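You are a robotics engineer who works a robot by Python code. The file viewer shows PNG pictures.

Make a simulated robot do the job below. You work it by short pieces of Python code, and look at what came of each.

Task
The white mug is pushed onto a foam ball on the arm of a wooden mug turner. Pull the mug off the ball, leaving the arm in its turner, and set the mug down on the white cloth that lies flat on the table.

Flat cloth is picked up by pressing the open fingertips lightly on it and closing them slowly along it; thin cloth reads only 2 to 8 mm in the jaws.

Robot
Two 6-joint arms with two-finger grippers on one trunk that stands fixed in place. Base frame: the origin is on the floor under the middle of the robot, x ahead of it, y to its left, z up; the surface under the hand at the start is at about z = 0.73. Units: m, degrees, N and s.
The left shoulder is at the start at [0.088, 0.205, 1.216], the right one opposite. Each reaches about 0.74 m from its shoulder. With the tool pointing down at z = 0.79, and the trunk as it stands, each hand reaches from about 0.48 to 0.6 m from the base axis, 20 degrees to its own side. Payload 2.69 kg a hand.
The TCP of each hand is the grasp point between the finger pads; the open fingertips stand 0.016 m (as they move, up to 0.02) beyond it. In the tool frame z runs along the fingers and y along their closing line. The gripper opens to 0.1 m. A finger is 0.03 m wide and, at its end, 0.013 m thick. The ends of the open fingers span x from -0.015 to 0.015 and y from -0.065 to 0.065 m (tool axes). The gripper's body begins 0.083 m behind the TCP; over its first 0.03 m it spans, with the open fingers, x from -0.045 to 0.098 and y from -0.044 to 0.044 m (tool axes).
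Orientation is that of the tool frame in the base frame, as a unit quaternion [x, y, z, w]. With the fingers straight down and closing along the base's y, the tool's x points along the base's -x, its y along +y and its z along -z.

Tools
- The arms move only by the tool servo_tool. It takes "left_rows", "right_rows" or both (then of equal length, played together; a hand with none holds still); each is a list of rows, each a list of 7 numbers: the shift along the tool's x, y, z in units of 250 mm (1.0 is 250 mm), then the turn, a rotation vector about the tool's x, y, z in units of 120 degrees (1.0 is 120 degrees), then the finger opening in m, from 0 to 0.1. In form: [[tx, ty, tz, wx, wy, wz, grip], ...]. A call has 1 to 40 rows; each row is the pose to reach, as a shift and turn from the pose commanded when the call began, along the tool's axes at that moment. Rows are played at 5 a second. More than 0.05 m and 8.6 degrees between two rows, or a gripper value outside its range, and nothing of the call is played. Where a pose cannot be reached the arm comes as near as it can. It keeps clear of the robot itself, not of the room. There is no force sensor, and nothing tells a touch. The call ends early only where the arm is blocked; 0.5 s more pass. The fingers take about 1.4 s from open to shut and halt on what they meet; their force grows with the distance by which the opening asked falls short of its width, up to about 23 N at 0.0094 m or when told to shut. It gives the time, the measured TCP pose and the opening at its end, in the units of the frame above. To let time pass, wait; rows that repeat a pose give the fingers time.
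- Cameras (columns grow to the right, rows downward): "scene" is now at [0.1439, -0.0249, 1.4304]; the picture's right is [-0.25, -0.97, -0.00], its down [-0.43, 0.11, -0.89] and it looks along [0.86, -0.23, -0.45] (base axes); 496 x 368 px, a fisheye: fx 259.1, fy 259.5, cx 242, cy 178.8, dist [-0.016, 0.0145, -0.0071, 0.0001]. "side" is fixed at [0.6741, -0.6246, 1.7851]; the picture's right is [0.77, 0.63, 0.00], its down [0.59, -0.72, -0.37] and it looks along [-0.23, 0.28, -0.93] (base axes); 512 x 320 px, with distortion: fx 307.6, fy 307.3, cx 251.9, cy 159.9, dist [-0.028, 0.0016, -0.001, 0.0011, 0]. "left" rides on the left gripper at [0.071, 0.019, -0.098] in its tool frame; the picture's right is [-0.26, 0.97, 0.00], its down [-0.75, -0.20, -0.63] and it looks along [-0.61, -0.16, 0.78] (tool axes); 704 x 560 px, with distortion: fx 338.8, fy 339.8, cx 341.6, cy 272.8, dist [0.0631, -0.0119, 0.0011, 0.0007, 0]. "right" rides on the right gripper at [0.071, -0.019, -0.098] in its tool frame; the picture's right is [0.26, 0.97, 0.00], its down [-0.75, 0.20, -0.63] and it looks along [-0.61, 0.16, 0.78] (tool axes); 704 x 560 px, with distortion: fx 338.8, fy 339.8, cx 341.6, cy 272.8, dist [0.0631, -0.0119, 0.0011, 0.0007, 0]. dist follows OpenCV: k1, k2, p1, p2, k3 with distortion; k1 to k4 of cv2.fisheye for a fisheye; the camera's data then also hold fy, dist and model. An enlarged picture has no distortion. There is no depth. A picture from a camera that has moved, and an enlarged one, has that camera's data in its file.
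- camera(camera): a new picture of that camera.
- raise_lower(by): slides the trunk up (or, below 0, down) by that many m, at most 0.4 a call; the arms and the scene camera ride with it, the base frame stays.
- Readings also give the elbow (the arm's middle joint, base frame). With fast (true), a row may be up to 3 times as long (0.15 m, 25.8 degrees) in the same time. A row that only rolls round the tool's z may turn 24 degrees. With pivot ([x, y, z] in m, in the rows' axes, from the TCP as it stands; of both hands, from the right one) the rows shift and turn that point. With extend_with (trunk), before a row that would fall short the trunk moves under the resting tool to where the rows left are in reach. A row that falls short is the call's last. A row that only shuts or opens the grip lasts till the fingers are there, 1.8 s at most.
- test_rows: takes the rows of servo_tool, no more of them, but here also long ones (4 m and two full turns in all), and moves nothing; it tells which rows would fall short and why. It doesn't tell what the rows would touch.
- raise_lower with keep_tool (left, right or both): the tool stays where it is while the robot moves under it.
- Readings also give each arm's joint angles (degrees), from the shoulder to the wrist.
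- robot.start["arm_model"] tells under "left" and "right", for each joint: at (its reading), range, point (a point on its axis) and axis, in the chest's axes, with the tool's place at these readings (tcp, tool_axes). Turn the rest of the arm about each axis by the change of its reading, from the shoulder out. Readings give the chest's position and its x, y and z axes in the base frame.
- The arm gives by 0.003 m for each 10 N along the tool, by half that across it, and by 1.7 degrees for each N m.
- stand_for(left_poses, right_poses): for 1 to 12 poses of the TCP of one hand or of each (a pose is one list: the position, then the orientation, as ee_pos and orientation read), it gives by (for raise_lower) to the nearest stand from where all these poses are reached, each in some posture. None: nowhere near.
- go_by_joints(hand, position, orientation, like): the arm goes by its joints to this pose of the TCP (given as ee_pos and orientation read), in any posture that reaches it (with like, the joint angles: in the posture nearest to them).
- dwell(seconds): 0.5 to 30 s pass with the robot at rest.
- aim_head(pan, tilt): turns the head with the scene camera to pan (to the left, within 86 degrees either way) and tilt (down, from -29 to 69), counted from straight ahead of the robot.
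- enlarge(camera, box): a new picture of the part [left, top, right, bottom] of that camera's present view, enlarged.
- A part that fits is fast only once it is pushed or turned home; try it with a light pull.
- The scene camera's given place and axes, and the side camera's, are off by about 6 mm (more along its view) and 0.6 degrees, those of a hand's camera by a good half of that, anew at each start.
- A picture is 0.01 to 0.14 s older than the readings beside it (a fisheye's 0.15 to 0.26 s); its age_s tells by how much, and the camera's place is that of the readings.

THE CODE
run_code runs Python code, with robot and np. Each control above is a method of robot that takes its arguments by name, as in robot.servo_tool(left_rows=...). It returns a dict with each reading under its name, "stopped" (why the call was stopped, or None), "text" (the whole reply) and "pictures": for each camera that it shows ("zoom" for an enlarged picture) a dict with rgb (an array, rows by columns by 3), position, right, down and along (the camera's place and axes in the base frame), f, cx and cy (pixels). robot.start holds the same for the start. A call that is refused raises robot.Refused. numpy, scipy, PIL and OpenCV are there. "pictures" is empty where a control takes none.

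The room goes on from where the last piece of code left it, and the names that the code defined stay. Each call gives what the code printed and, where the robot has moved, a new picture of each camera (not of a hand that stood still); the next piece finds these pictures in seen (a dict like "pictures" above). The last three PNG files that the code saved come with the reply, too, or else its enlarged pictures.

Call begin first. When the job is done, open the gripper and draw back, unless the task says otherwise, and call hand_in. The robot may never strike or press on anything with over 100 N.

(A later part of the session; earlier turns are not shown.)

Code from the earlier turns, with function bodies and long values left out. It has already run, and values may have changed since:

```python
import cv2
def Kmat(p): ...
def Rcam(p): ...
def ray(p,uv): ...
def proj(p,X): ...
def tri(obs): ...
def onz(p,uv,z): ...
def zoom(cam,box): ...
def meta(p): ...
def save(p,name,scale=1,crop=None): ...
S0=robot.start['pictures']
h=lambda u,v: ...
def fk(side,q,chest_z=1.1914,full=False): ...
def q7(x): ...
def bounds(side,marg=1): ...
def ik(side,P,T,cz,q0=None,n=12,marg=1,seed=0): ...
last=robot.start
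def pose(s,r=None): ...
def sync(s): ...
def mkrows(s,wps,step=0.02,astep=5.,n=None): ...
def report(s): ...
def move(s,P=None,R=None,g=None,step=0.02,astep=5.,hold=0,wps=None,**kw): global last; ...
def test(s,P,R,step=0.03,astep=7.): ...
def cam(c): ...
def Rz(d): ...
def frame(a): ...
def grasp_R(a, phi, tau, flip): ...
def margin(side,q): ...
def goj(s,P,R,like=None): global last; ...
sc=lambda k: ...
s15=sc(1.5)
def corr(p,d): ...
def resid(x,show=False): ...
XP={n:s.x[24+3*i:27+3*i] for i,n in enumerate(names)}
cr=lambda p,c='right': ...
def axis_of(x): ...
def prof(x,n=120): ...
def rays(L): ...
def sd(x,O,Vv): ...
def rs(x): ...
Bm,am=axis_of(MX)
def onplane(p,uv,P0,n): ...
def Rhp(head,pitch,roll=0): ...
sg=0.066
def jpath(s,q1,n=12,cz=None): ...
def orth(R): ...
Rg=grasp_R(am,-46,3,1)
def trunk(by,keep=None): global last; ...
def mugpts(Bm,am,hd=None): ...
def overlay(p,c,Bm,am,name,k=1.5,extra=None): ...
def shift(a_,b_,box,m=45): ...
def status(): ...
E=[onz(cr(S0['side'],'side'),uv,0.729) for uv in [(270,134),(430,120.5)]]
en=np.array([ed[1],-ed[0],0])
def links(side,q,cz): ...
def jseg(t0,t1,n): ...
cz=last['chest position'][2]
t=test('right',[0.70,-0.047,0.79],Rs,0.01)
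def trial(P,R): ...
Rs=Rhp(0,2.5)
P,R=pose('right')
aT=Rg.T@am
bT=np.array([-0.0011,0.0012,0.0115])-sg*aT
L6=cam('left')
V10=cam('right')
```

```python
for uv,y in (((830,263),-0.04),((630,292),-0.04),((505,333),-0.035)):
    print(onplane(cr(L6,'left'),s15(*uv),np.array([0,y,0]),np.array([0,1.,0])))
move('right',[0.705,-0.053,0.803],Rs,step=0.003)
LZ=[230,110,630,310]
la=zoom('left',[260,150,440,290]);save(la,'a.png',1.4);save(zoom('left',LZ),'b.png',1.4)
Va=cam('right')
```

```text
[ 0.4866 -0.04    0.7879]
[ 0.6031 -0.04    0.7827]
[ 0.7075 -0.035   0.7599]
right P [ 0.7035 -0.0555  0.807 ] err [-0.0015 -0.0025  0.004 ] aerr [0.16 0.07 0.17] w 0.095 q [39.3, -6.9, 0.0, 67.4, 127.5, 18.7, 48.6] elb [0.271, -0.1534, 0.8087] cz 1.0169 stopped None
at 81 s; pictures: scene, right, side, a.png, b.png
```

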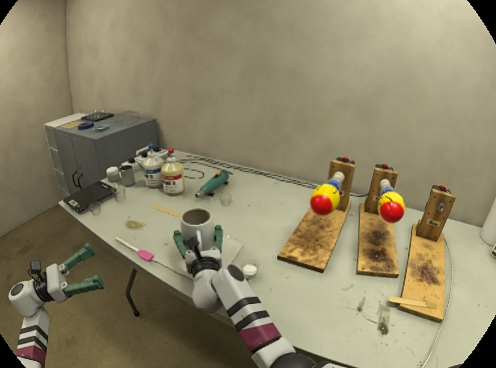

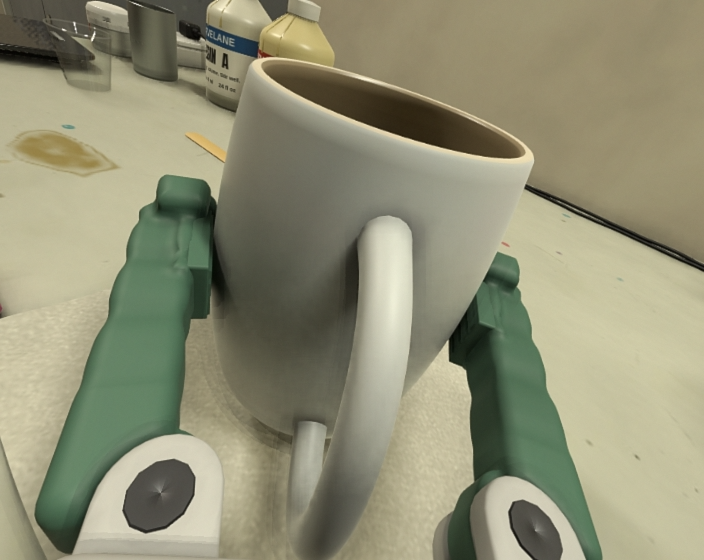

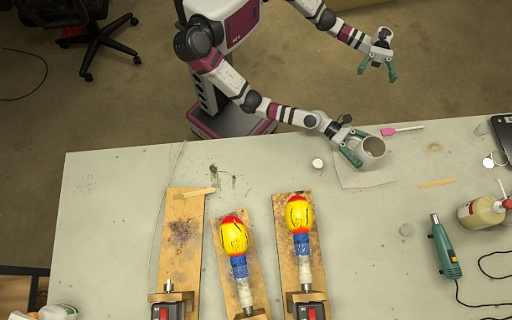

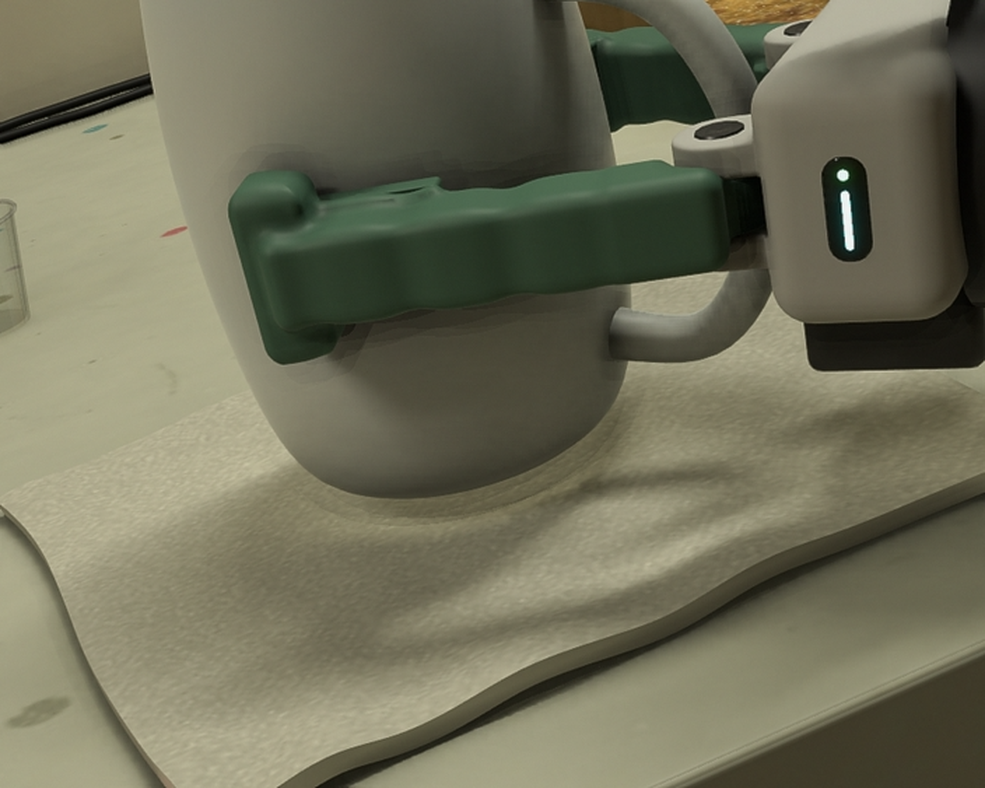

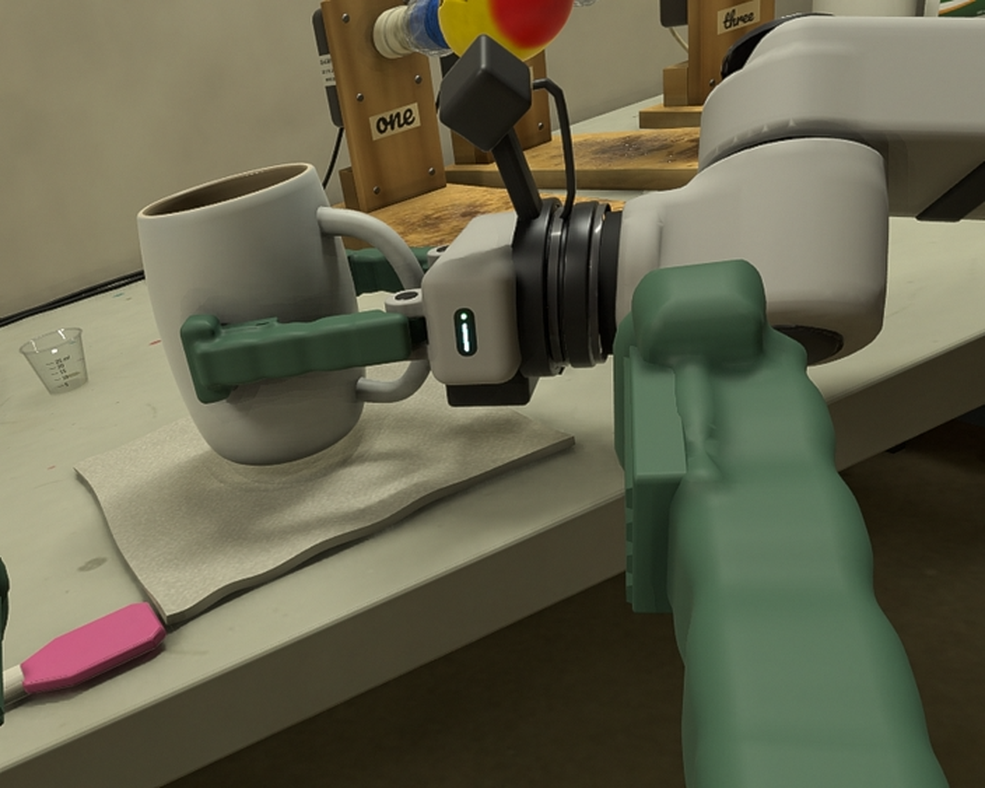

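```python
def edge(p):
    g=cv2.GaussianBlur(p['rgb'].astype(np.float32),(0,0),1.2);return g
MZ=[260,100,440,250]
ref=zoom('left',MZ);save(ref,'a.png');print('mm/px',round(380/ref['f'],3))
prev=0;z=0.803
for k in range(6):
    z-=0.002
    move('right',[0.705,-0.053,z],Rs,step=0.001)
    n=zoom('left',MZ);s_=shift(ref,n,(150,30,420,130),45);print(round(z,4),'rim shift',s_)
    if k>0 and s_[1]-prev<=2: break
    prev=s_[1]
save(n,'b.png')
```

```text
mm/px 0.294
right P [ 0.7034 -0.0546  0.8045] err [-0.0016 -0.0016  0.0035] aerr [0.15 0.23 0.33] w 0.095 q [39.3, -7.2, 0.0, 66.9, 125.8, 18.5, 50.1] elb [0.2703, -0.1526, 0.8087] cz 1.0168 stopped None
0.801 rim shift (-4, 14, 0.85)
right P [ 0.704  -0.0543  0.8036] err [-0.001  -0.0013  0.0046] aerr [0.24 0.07 0.25] w 0.095 q [39.5, -7.2, 0.0, 66.6, 125.3, 18.5, 50.8] elb [0.27, -0.1535, 0.8085] cz 1.0169 stopped None
0.799 rim shift (-3, 13, 0.88)
at 82 s; pictures: scene, right, side, a.png, b.png
```

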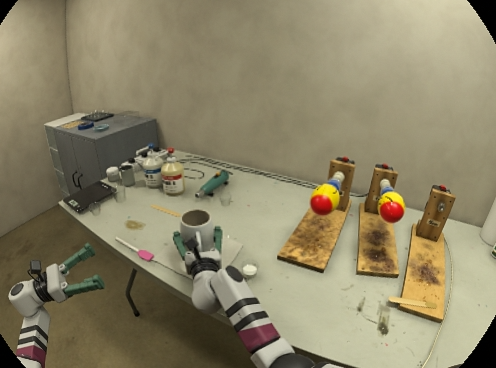

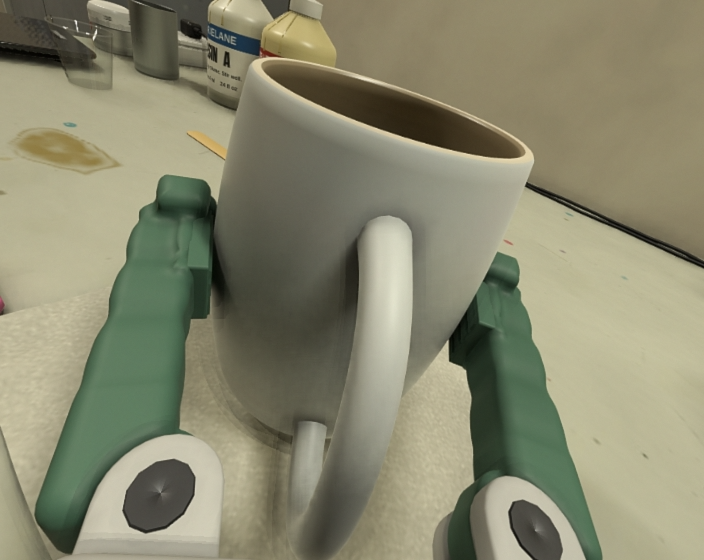

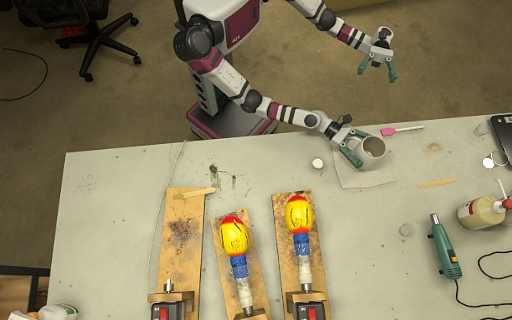

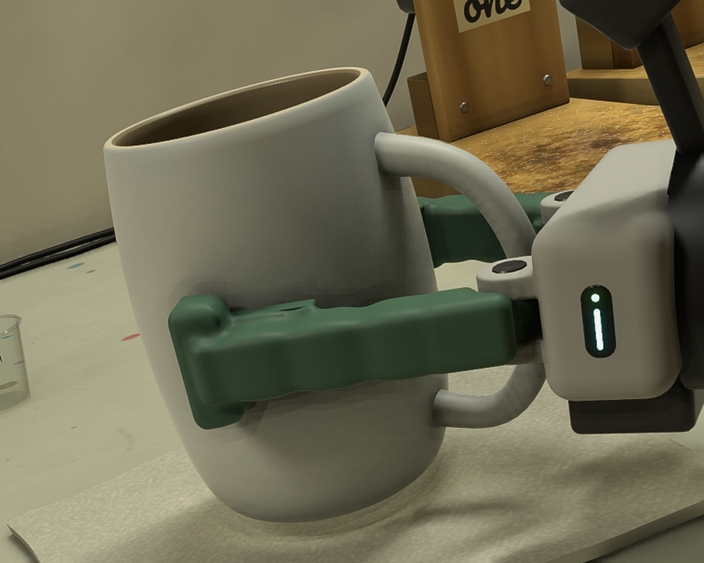

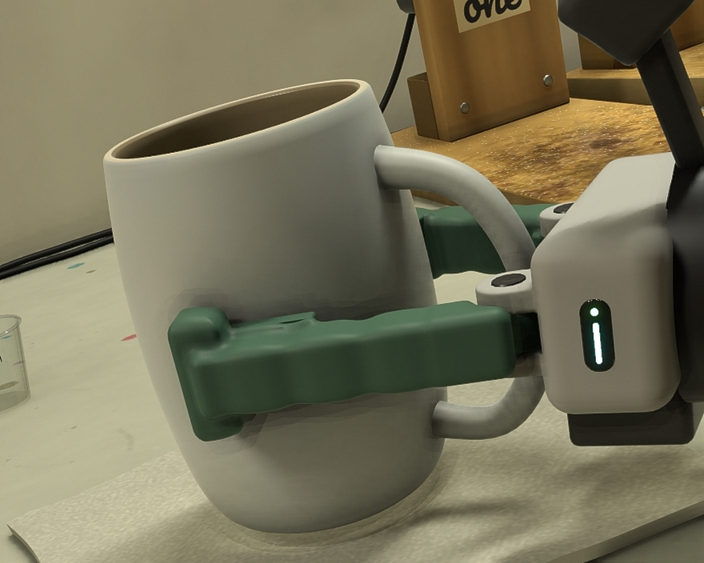

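```python
move('right',[0.705,-0.053,0.797],Rs,step=0.001,hold=1)
n=zoom('left',MZ);print(shift(ref,n,(150,30,420,130),45),'hand',shift(ref,n,(570,270,630,370),45))
save(zoom('left',[290,200,400,270]),'a.png',1.3)
```

```text
right P [ 0.7047 -0.0551  0.8014] err [-0.0003 -0.0021  0.0044] aerr [0.24 0.15 0.09] w 0.095 q [39.4, -7.3, 0.0, 66.3, 124.3, 18.3, 51.7] elb [0.27, -0.1535, 0.8085] cz 1.0169 stopped None
(-7, 24, 0.78) hand (0, 22, 0.96)
at 83 s; pictures: scene, side, a.png
```

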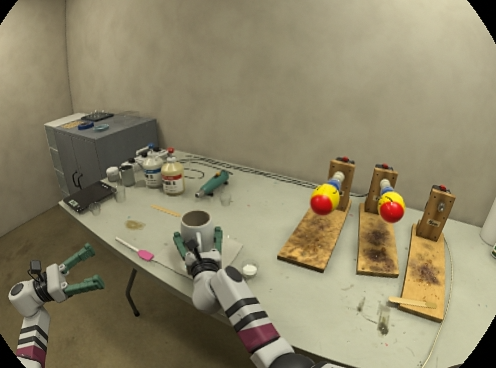

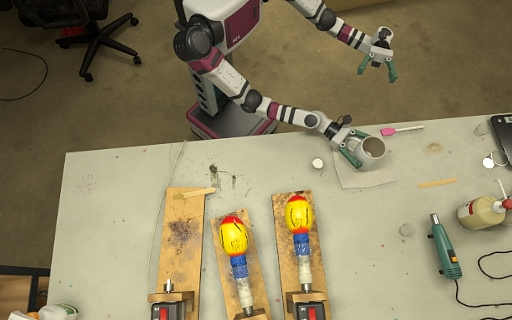

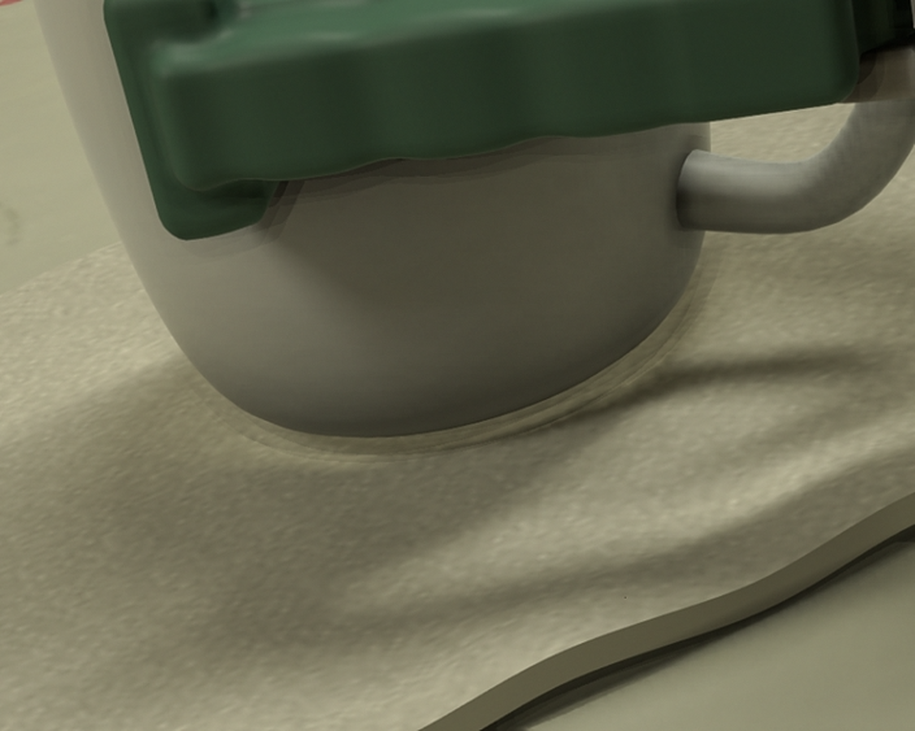

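```python
z=0.797;pn=n;still=0
for k in range(5):
    z-=0.002
    move('right',[0.705,-0.053,z],Rs,step=0.001,hold=1)
    n=zoom('left',MZ);s_=shift(pn,n,(370,150,480,230),30);print(round(z,4),'handle',s_,'hand',shift(pn,n,(570,290,630,390),30),last['chest position'])
    pn=n;still=still+1 if s_[1]<=2 else 0
    if still>=2: break
save(zoom('left',[290,200,400,270]),'a.png',1.3);save(zoom('left',LZ),'b.png',1.4)
```

```text
right P [ 0.7046 -0.0542  0.8001] err [-0.0004 -0.0012  0.0051] aerr [ 0.24 -0.09  0.25] w 0.095 q [39.6, -7.3, 0.0, 65.7, 123.0, 17.9, 53.1] elb [0.2678, -0.1515, 0.8112] cz 1.0162 stopped None
0.795 handle (0, 6, 0.97) hand (-1, 6, 0.99) [0.0008, 0.0004, 1.0162]
right P [ 0.7036 -0.0542  0.8009] err [-0.0014 -0.0012  0.0079] aerr [ 0.16 -0.25  0.17] w 0.095 q [39.5, -7.5, 0.0, 65.7, 122.1, 17.9, 53.8] elb [0.27, -0.1527, 0.8073] cz 1.0162 stopped None
0.793 handle (1, 2, 0.99) hand (1, 3, 0.98) [0.0008, 0.0003, 1.0162]
right P [ 0.7033 -0.0541  0.8005] err [-0.0017 -0.0011  0.0095] aerr [ 0.24 -0.5   0.09] w 0.095 q [39.6, -7.6, 0.0, 65.3, 120.9, 17.7, 54.9] elb [0.2707, -0.1483, 0.8097] cz 1.0157 stopped None
0.791 handle (-1, 5, 0.97) hand (0, 6, 0.97) [-0.0002, 0.0012, 1.0157]
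right P [ 0.7025 -0.0558  0.7994] err [-0.0025 -0.0028  0.0104] aerr [ 0.08 -0.42  0.08] w 0.095 q [39.8, -7.7, 0.0, 64.9, 119.5, 17.6, 56.1] elb [0.2706, -0.1489, 0.8095] cz 1.0149 stopped None
0.789 handle (-2, 2, 0.97) hand (-2, 3, 0.97) [-0.0018, -0.0008, 1.0149]
right P [ 0.7023 -0.0555  0.799 ] err [-0.0027 -0.0025  0.012 ] aerr [-0.01 -0.74  0.32] w 0.095 q [39.9, -7.8, 0.0, 64.6, 118.4, 17.5, 57.1] elb [0.2702, -0.1486, 0.8093] cz 1.0149 stopped None
0.787 handle (0, 3, 0.95) hand (0, 4, 0.98) [-0.0023, -0.0009, 1.0149]
at 86 s; pictures: scene, right, side, a.png, b.png
```

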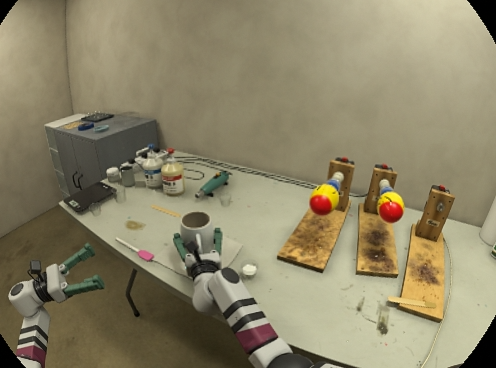

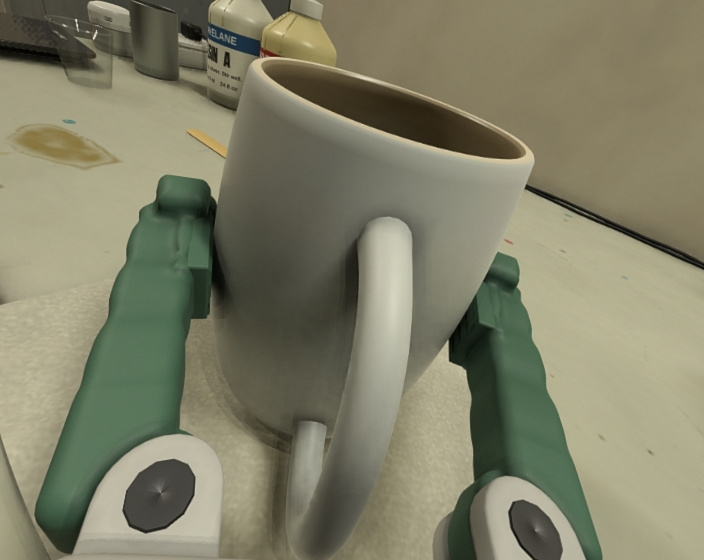

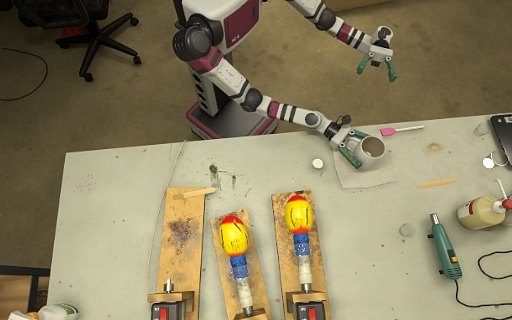

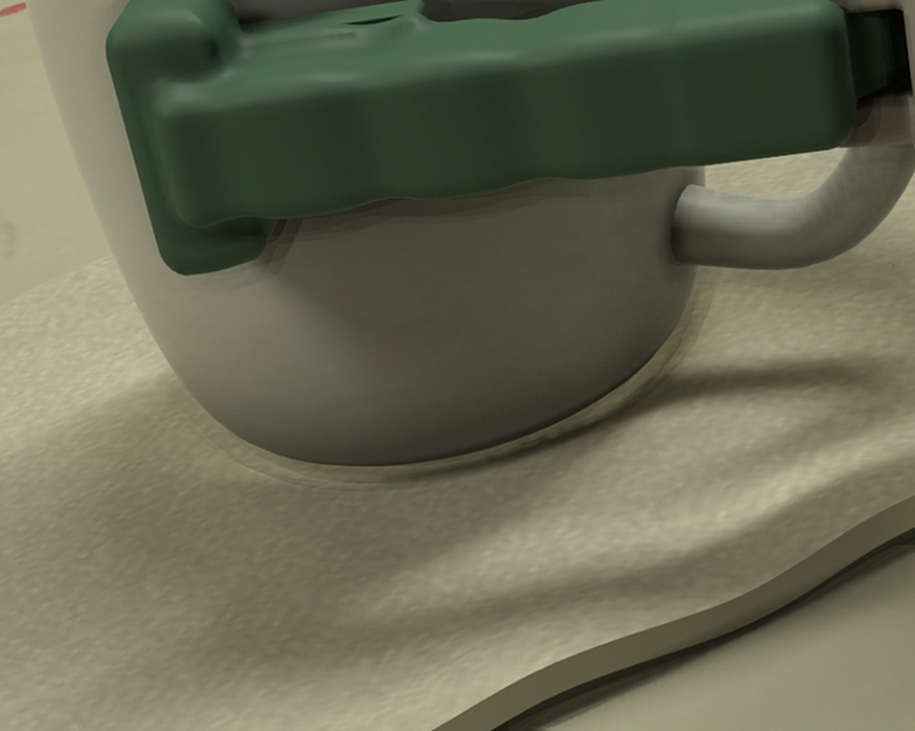

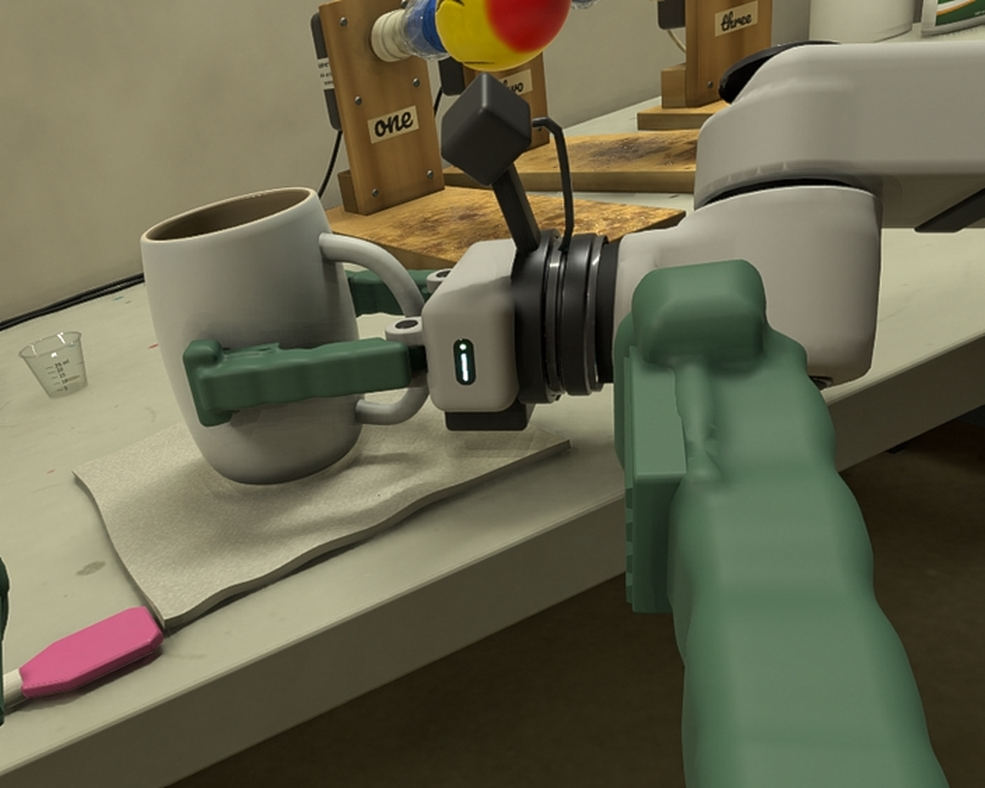

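```python
move('right',[0.705,-0.053,0.795],Rs,step=0.002,hold=1)
print(last['chest position'])
move('right',g=0.088,hold=1)
move('right',g=0.1,hold=4)
save(zoom('left',LZ),'b.png',1.4)
```

```text
right P [ 0.7036 -0.0552  0.8001] err [-0.0014 -0.0022  0.0051] aerr [ 0.08 -0.09  0.24] w 0.095 q [39.4, -7.5, 0.0, 65.9, 122.6, 18.1, 53.1] elb [0.2684, -0.1514, 0.8076] cz 1.0169 stopped None
[-0.0009, 0.0, 1.0169]
right P [ 0.7024 -0.0547  0.7991] err [-0.0026 -0.0017  0.0041] aerr [ 0.   -0.18  0.  ] w 0.095 q [39.2, -7.6, 0.0, 66.1, 122.1, 18.0, 53.3] elb [0.2698, -0.153, 0.806] cz 1.017 stopped None
right P [ 0.7046 -0.0536  0.7959] err [-0.0004 -0.0006  0.0009] aerr [-0.08 -0.25  0.08] w 0.0997 q [39.5, -7.6, 0.0, 65.2, 120.5, 17.8, 55.0] elb [0.2696, -0.1504, 0.8092] cz 1.017 stopped None
at 90 s; pictures: scene, right, side, b.png
```

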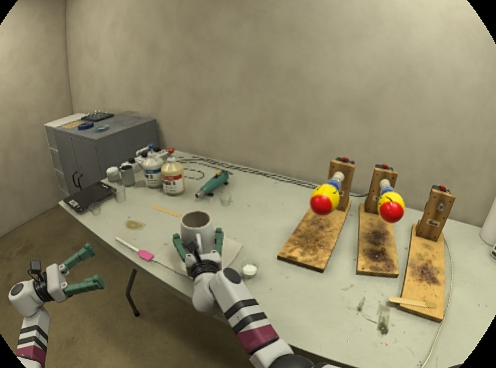

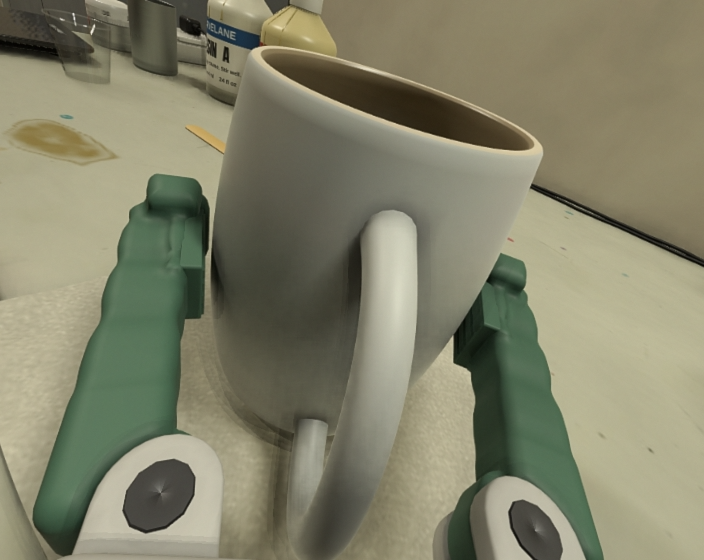

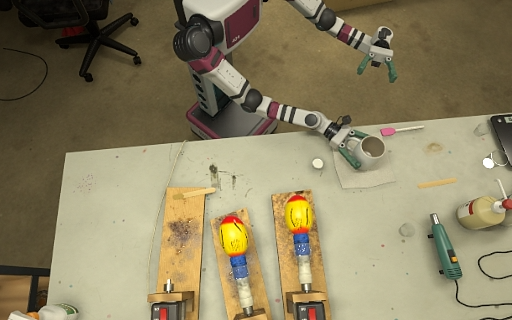

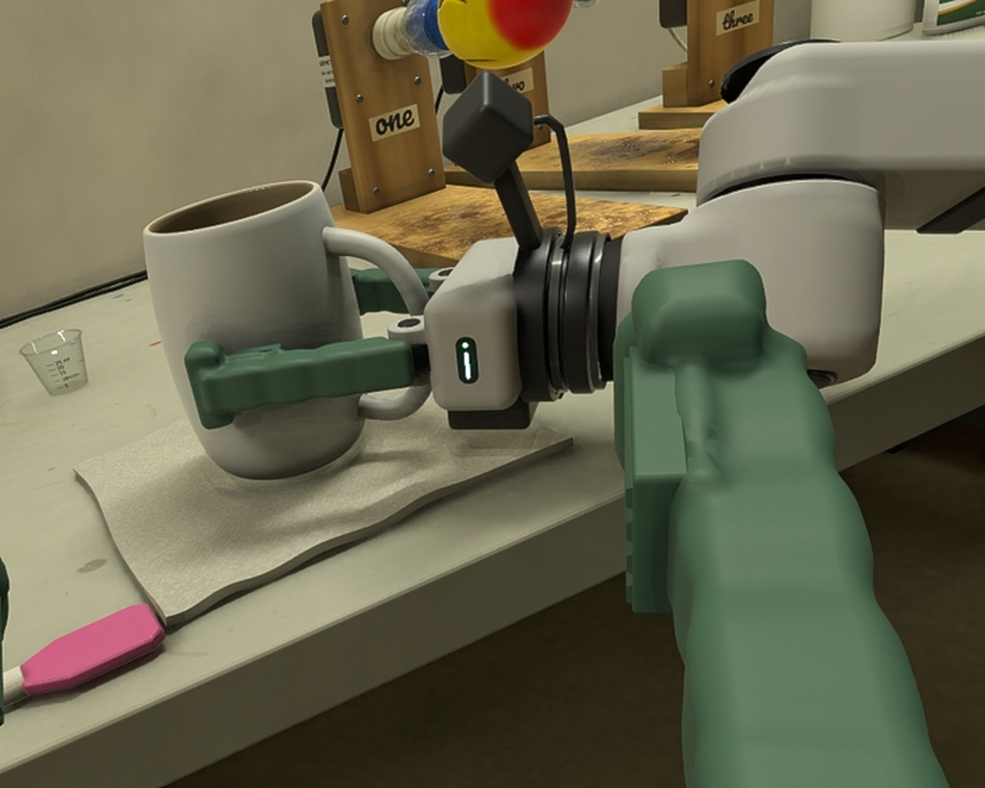

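```python
P1=np.array([0.66,-0.0535,0.803])
t=test('right',P1,Rs,0.005);print(t)
if t.startswith('every'):
    move('right',P1,Rs,step=0.003)
    print(test('right',[0.635,-0.0535,0.83],Rs,0.01))
    print(robot.test_rows(right_rows=mkrows('right',[(np.array([0.635,-0.0535,0.83]),Rs,0.1),(np.array([0.615,-0.0535,0.93]),Rs,0.1)],0.008))['text'])
save(zoom('left',LZ),'b.png',1.4)
```

```text
every row is in reach
right P [ 0.6579 -0.0545  0.8062] err [-0.0021 -0.001   0.0032] aerr [ 0.   -0.18  0.  ] w 0.0997 q [28.5, -10.0, 0.0, 81.3, 138.9, 18.7, 31.8] elb [0.2265, -0.1503, 0.7771] cz 1.017 stopped None
right hand would fall short: row 2, 3, 4 (row 2: the arm would meet the robot's body; short by 0.003 m and 0.0 degrees; the last pose is in reach with the trunk moved by -0.1 m; with extend_with the robot looks for a place from which the rows are in reach)
right hand would fall short: row 3, 4, 5, 6, 7, 8, 9, 10, 11, 12, 13, 14, 15, 16, 17, 18 (row 3: the arm would meet the robot's body; short by 0.007 m and 0.0 degrees; the last pose is in reach with the trunk moved by -0.05 m; with extend_with the robot looks for a place from which the rows are in reach)
at 94 s; pictures: scene, right, side, b.png
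```

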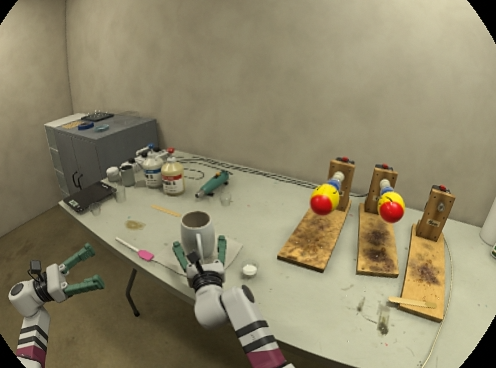

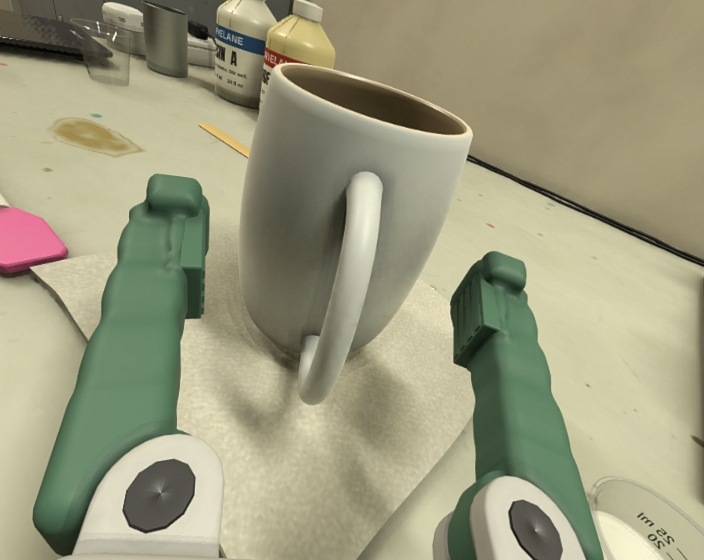

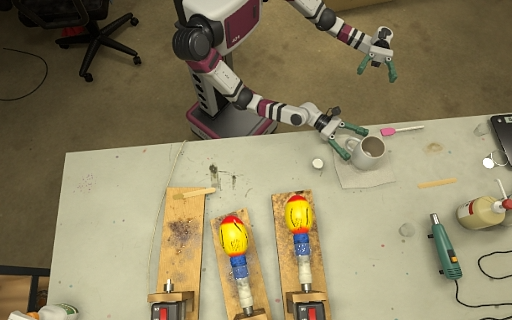

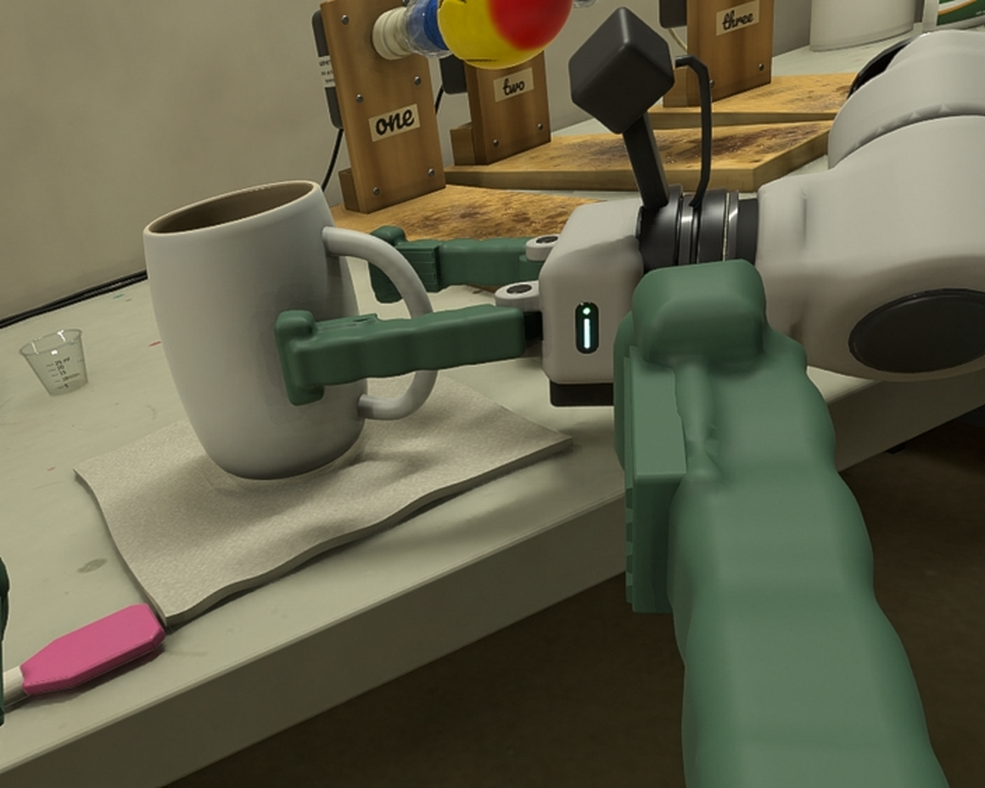

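```python
trunk(0.17)
t=test('right',[0.62,-0.16,1.04],Rhp(-5,0),0.02);print(t)
if t.startswith('every'): move('right',[0.62,-0.16,1.04],Rhp(-5,0),step=0.012)
last=robot.dwell(seconds=3)
status()
Sf=cam('side')
save(np.vstack([S0['side']['rgb'],Sf['rgb']]),'a.png',1.8)
save(zoom('side',[300,110,430,205]),'c.png',1.8)
```

```text
left P [0.5703 0.2087 1.0263] err [ 0.0003 -0.0013 -0.0011] aerr [-0.09  0.15  0.18] w 0.0996 q [34.9, 28.7, 0.0, 43.8, -53.9, 80.4, -99.2] elb [0.2615, 0.331, 0.9983] cz 1.1844 stopped None
right P [ 0.6592 -0.0547  0.9749] err [-0.0008 -0.0012  0.0045] aerr [-0.   -0.09  0.16] w 0.0997 q [28.5, -10.1, 0.0, 81.4, 139.1, 18.8, 31.6] elb [0.2276, -0.1479, 0.9459] cz 1.1844 stopped None
every row is in reach
right P [ 0.6184 -0.1589  1.0456] err [-0.0016  0.0011  0.0056] aerr [ 0.47 -0.35 -0.35] w 0.0997 q [23.1, 4.5, 0.0, 107.6, 164.3, 41.5, 17.8] elb [0.2107, -0.2236, 0.9308] cz 1.1844 stopped None
mm/px 0.56 mug (45, -8, 0.59) arm (-1, -3, 0.92) plate (-1, -3, 0.98) board (-1, -3, 0.97)
at 103 s; pictures: scene, right, left, side, b.png, a.png, c.png
```

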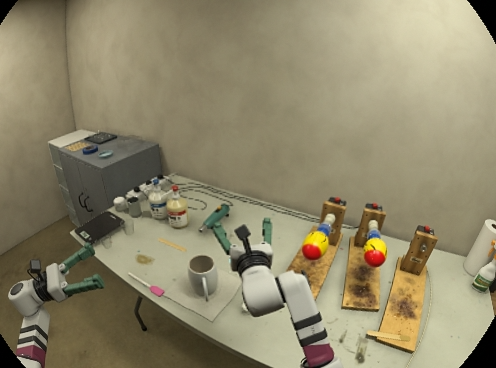

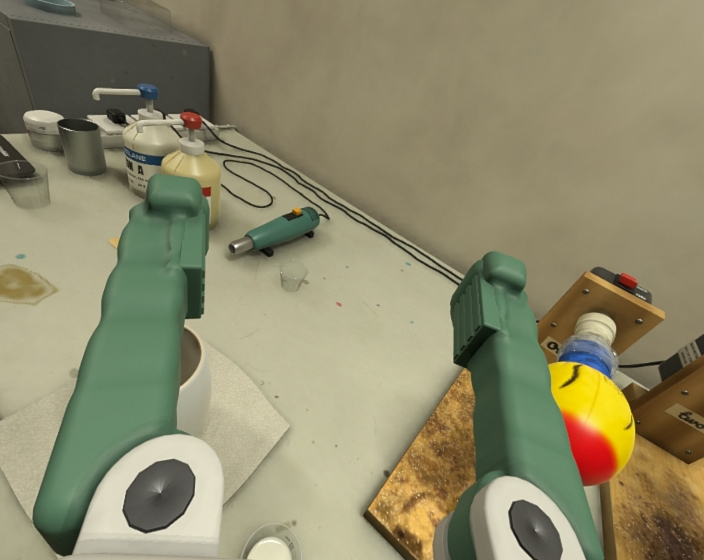

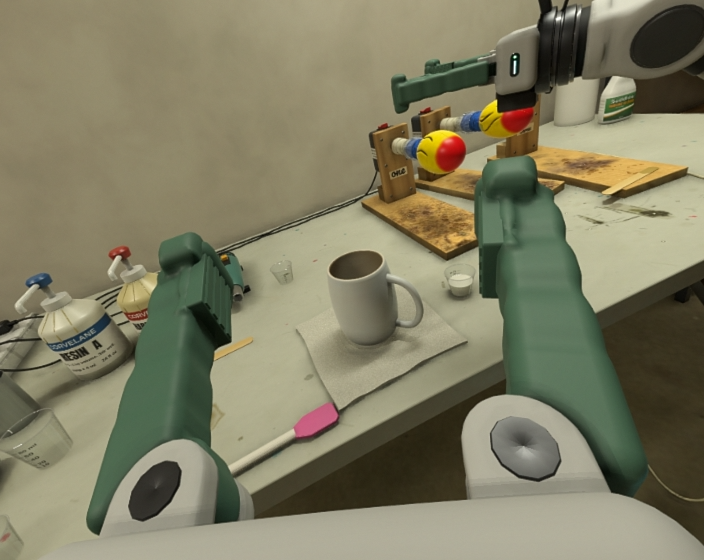

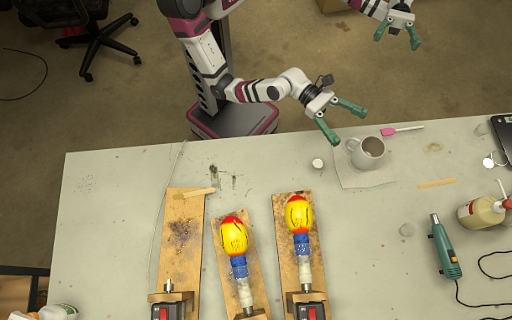

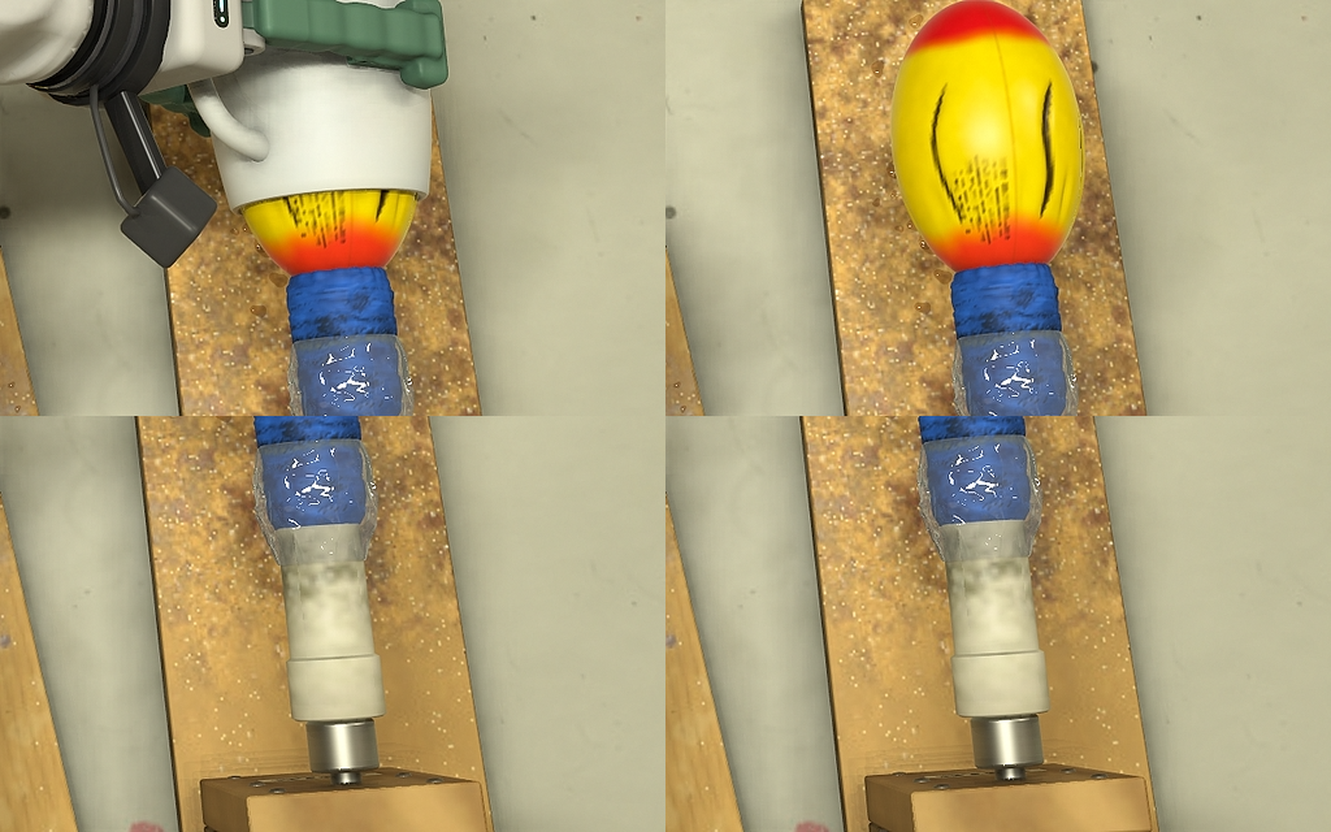

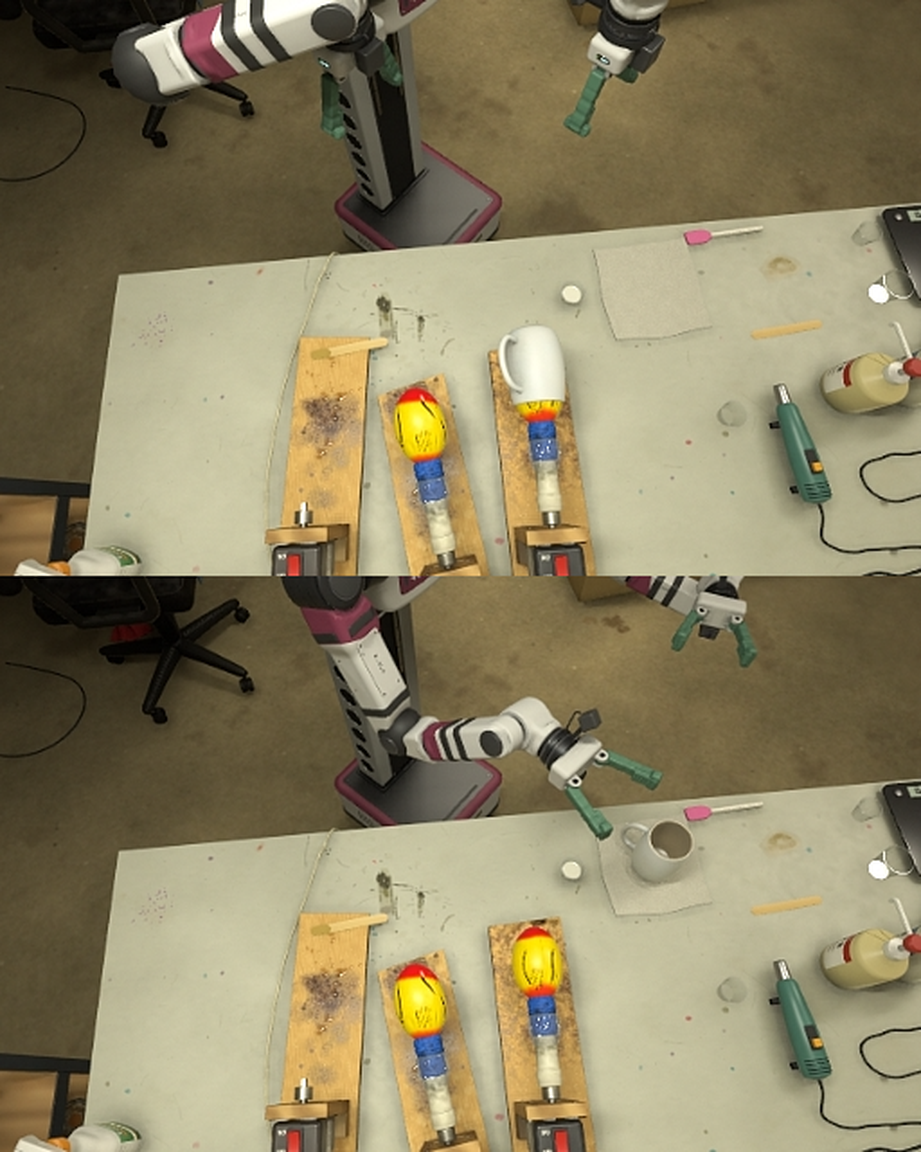

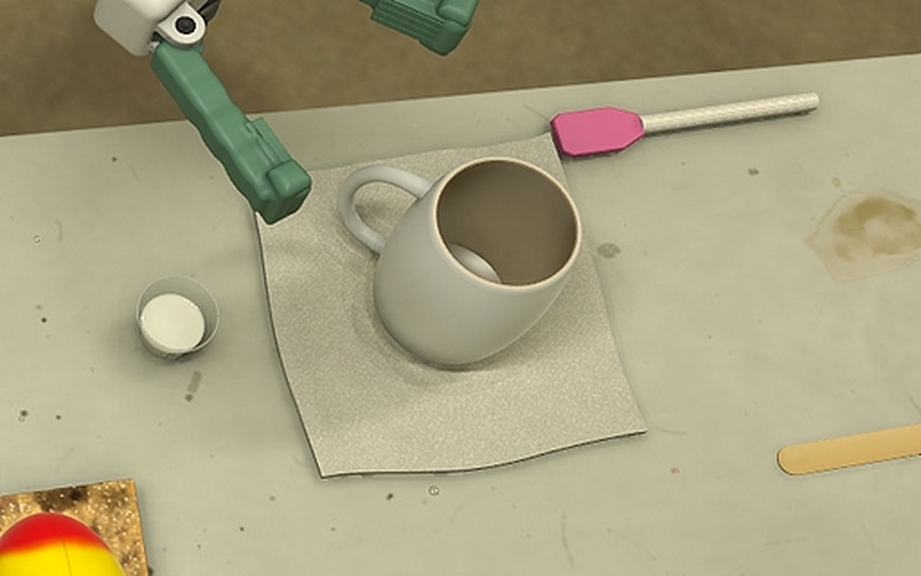

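Request:
hand_in()

```text
Handed in.
```

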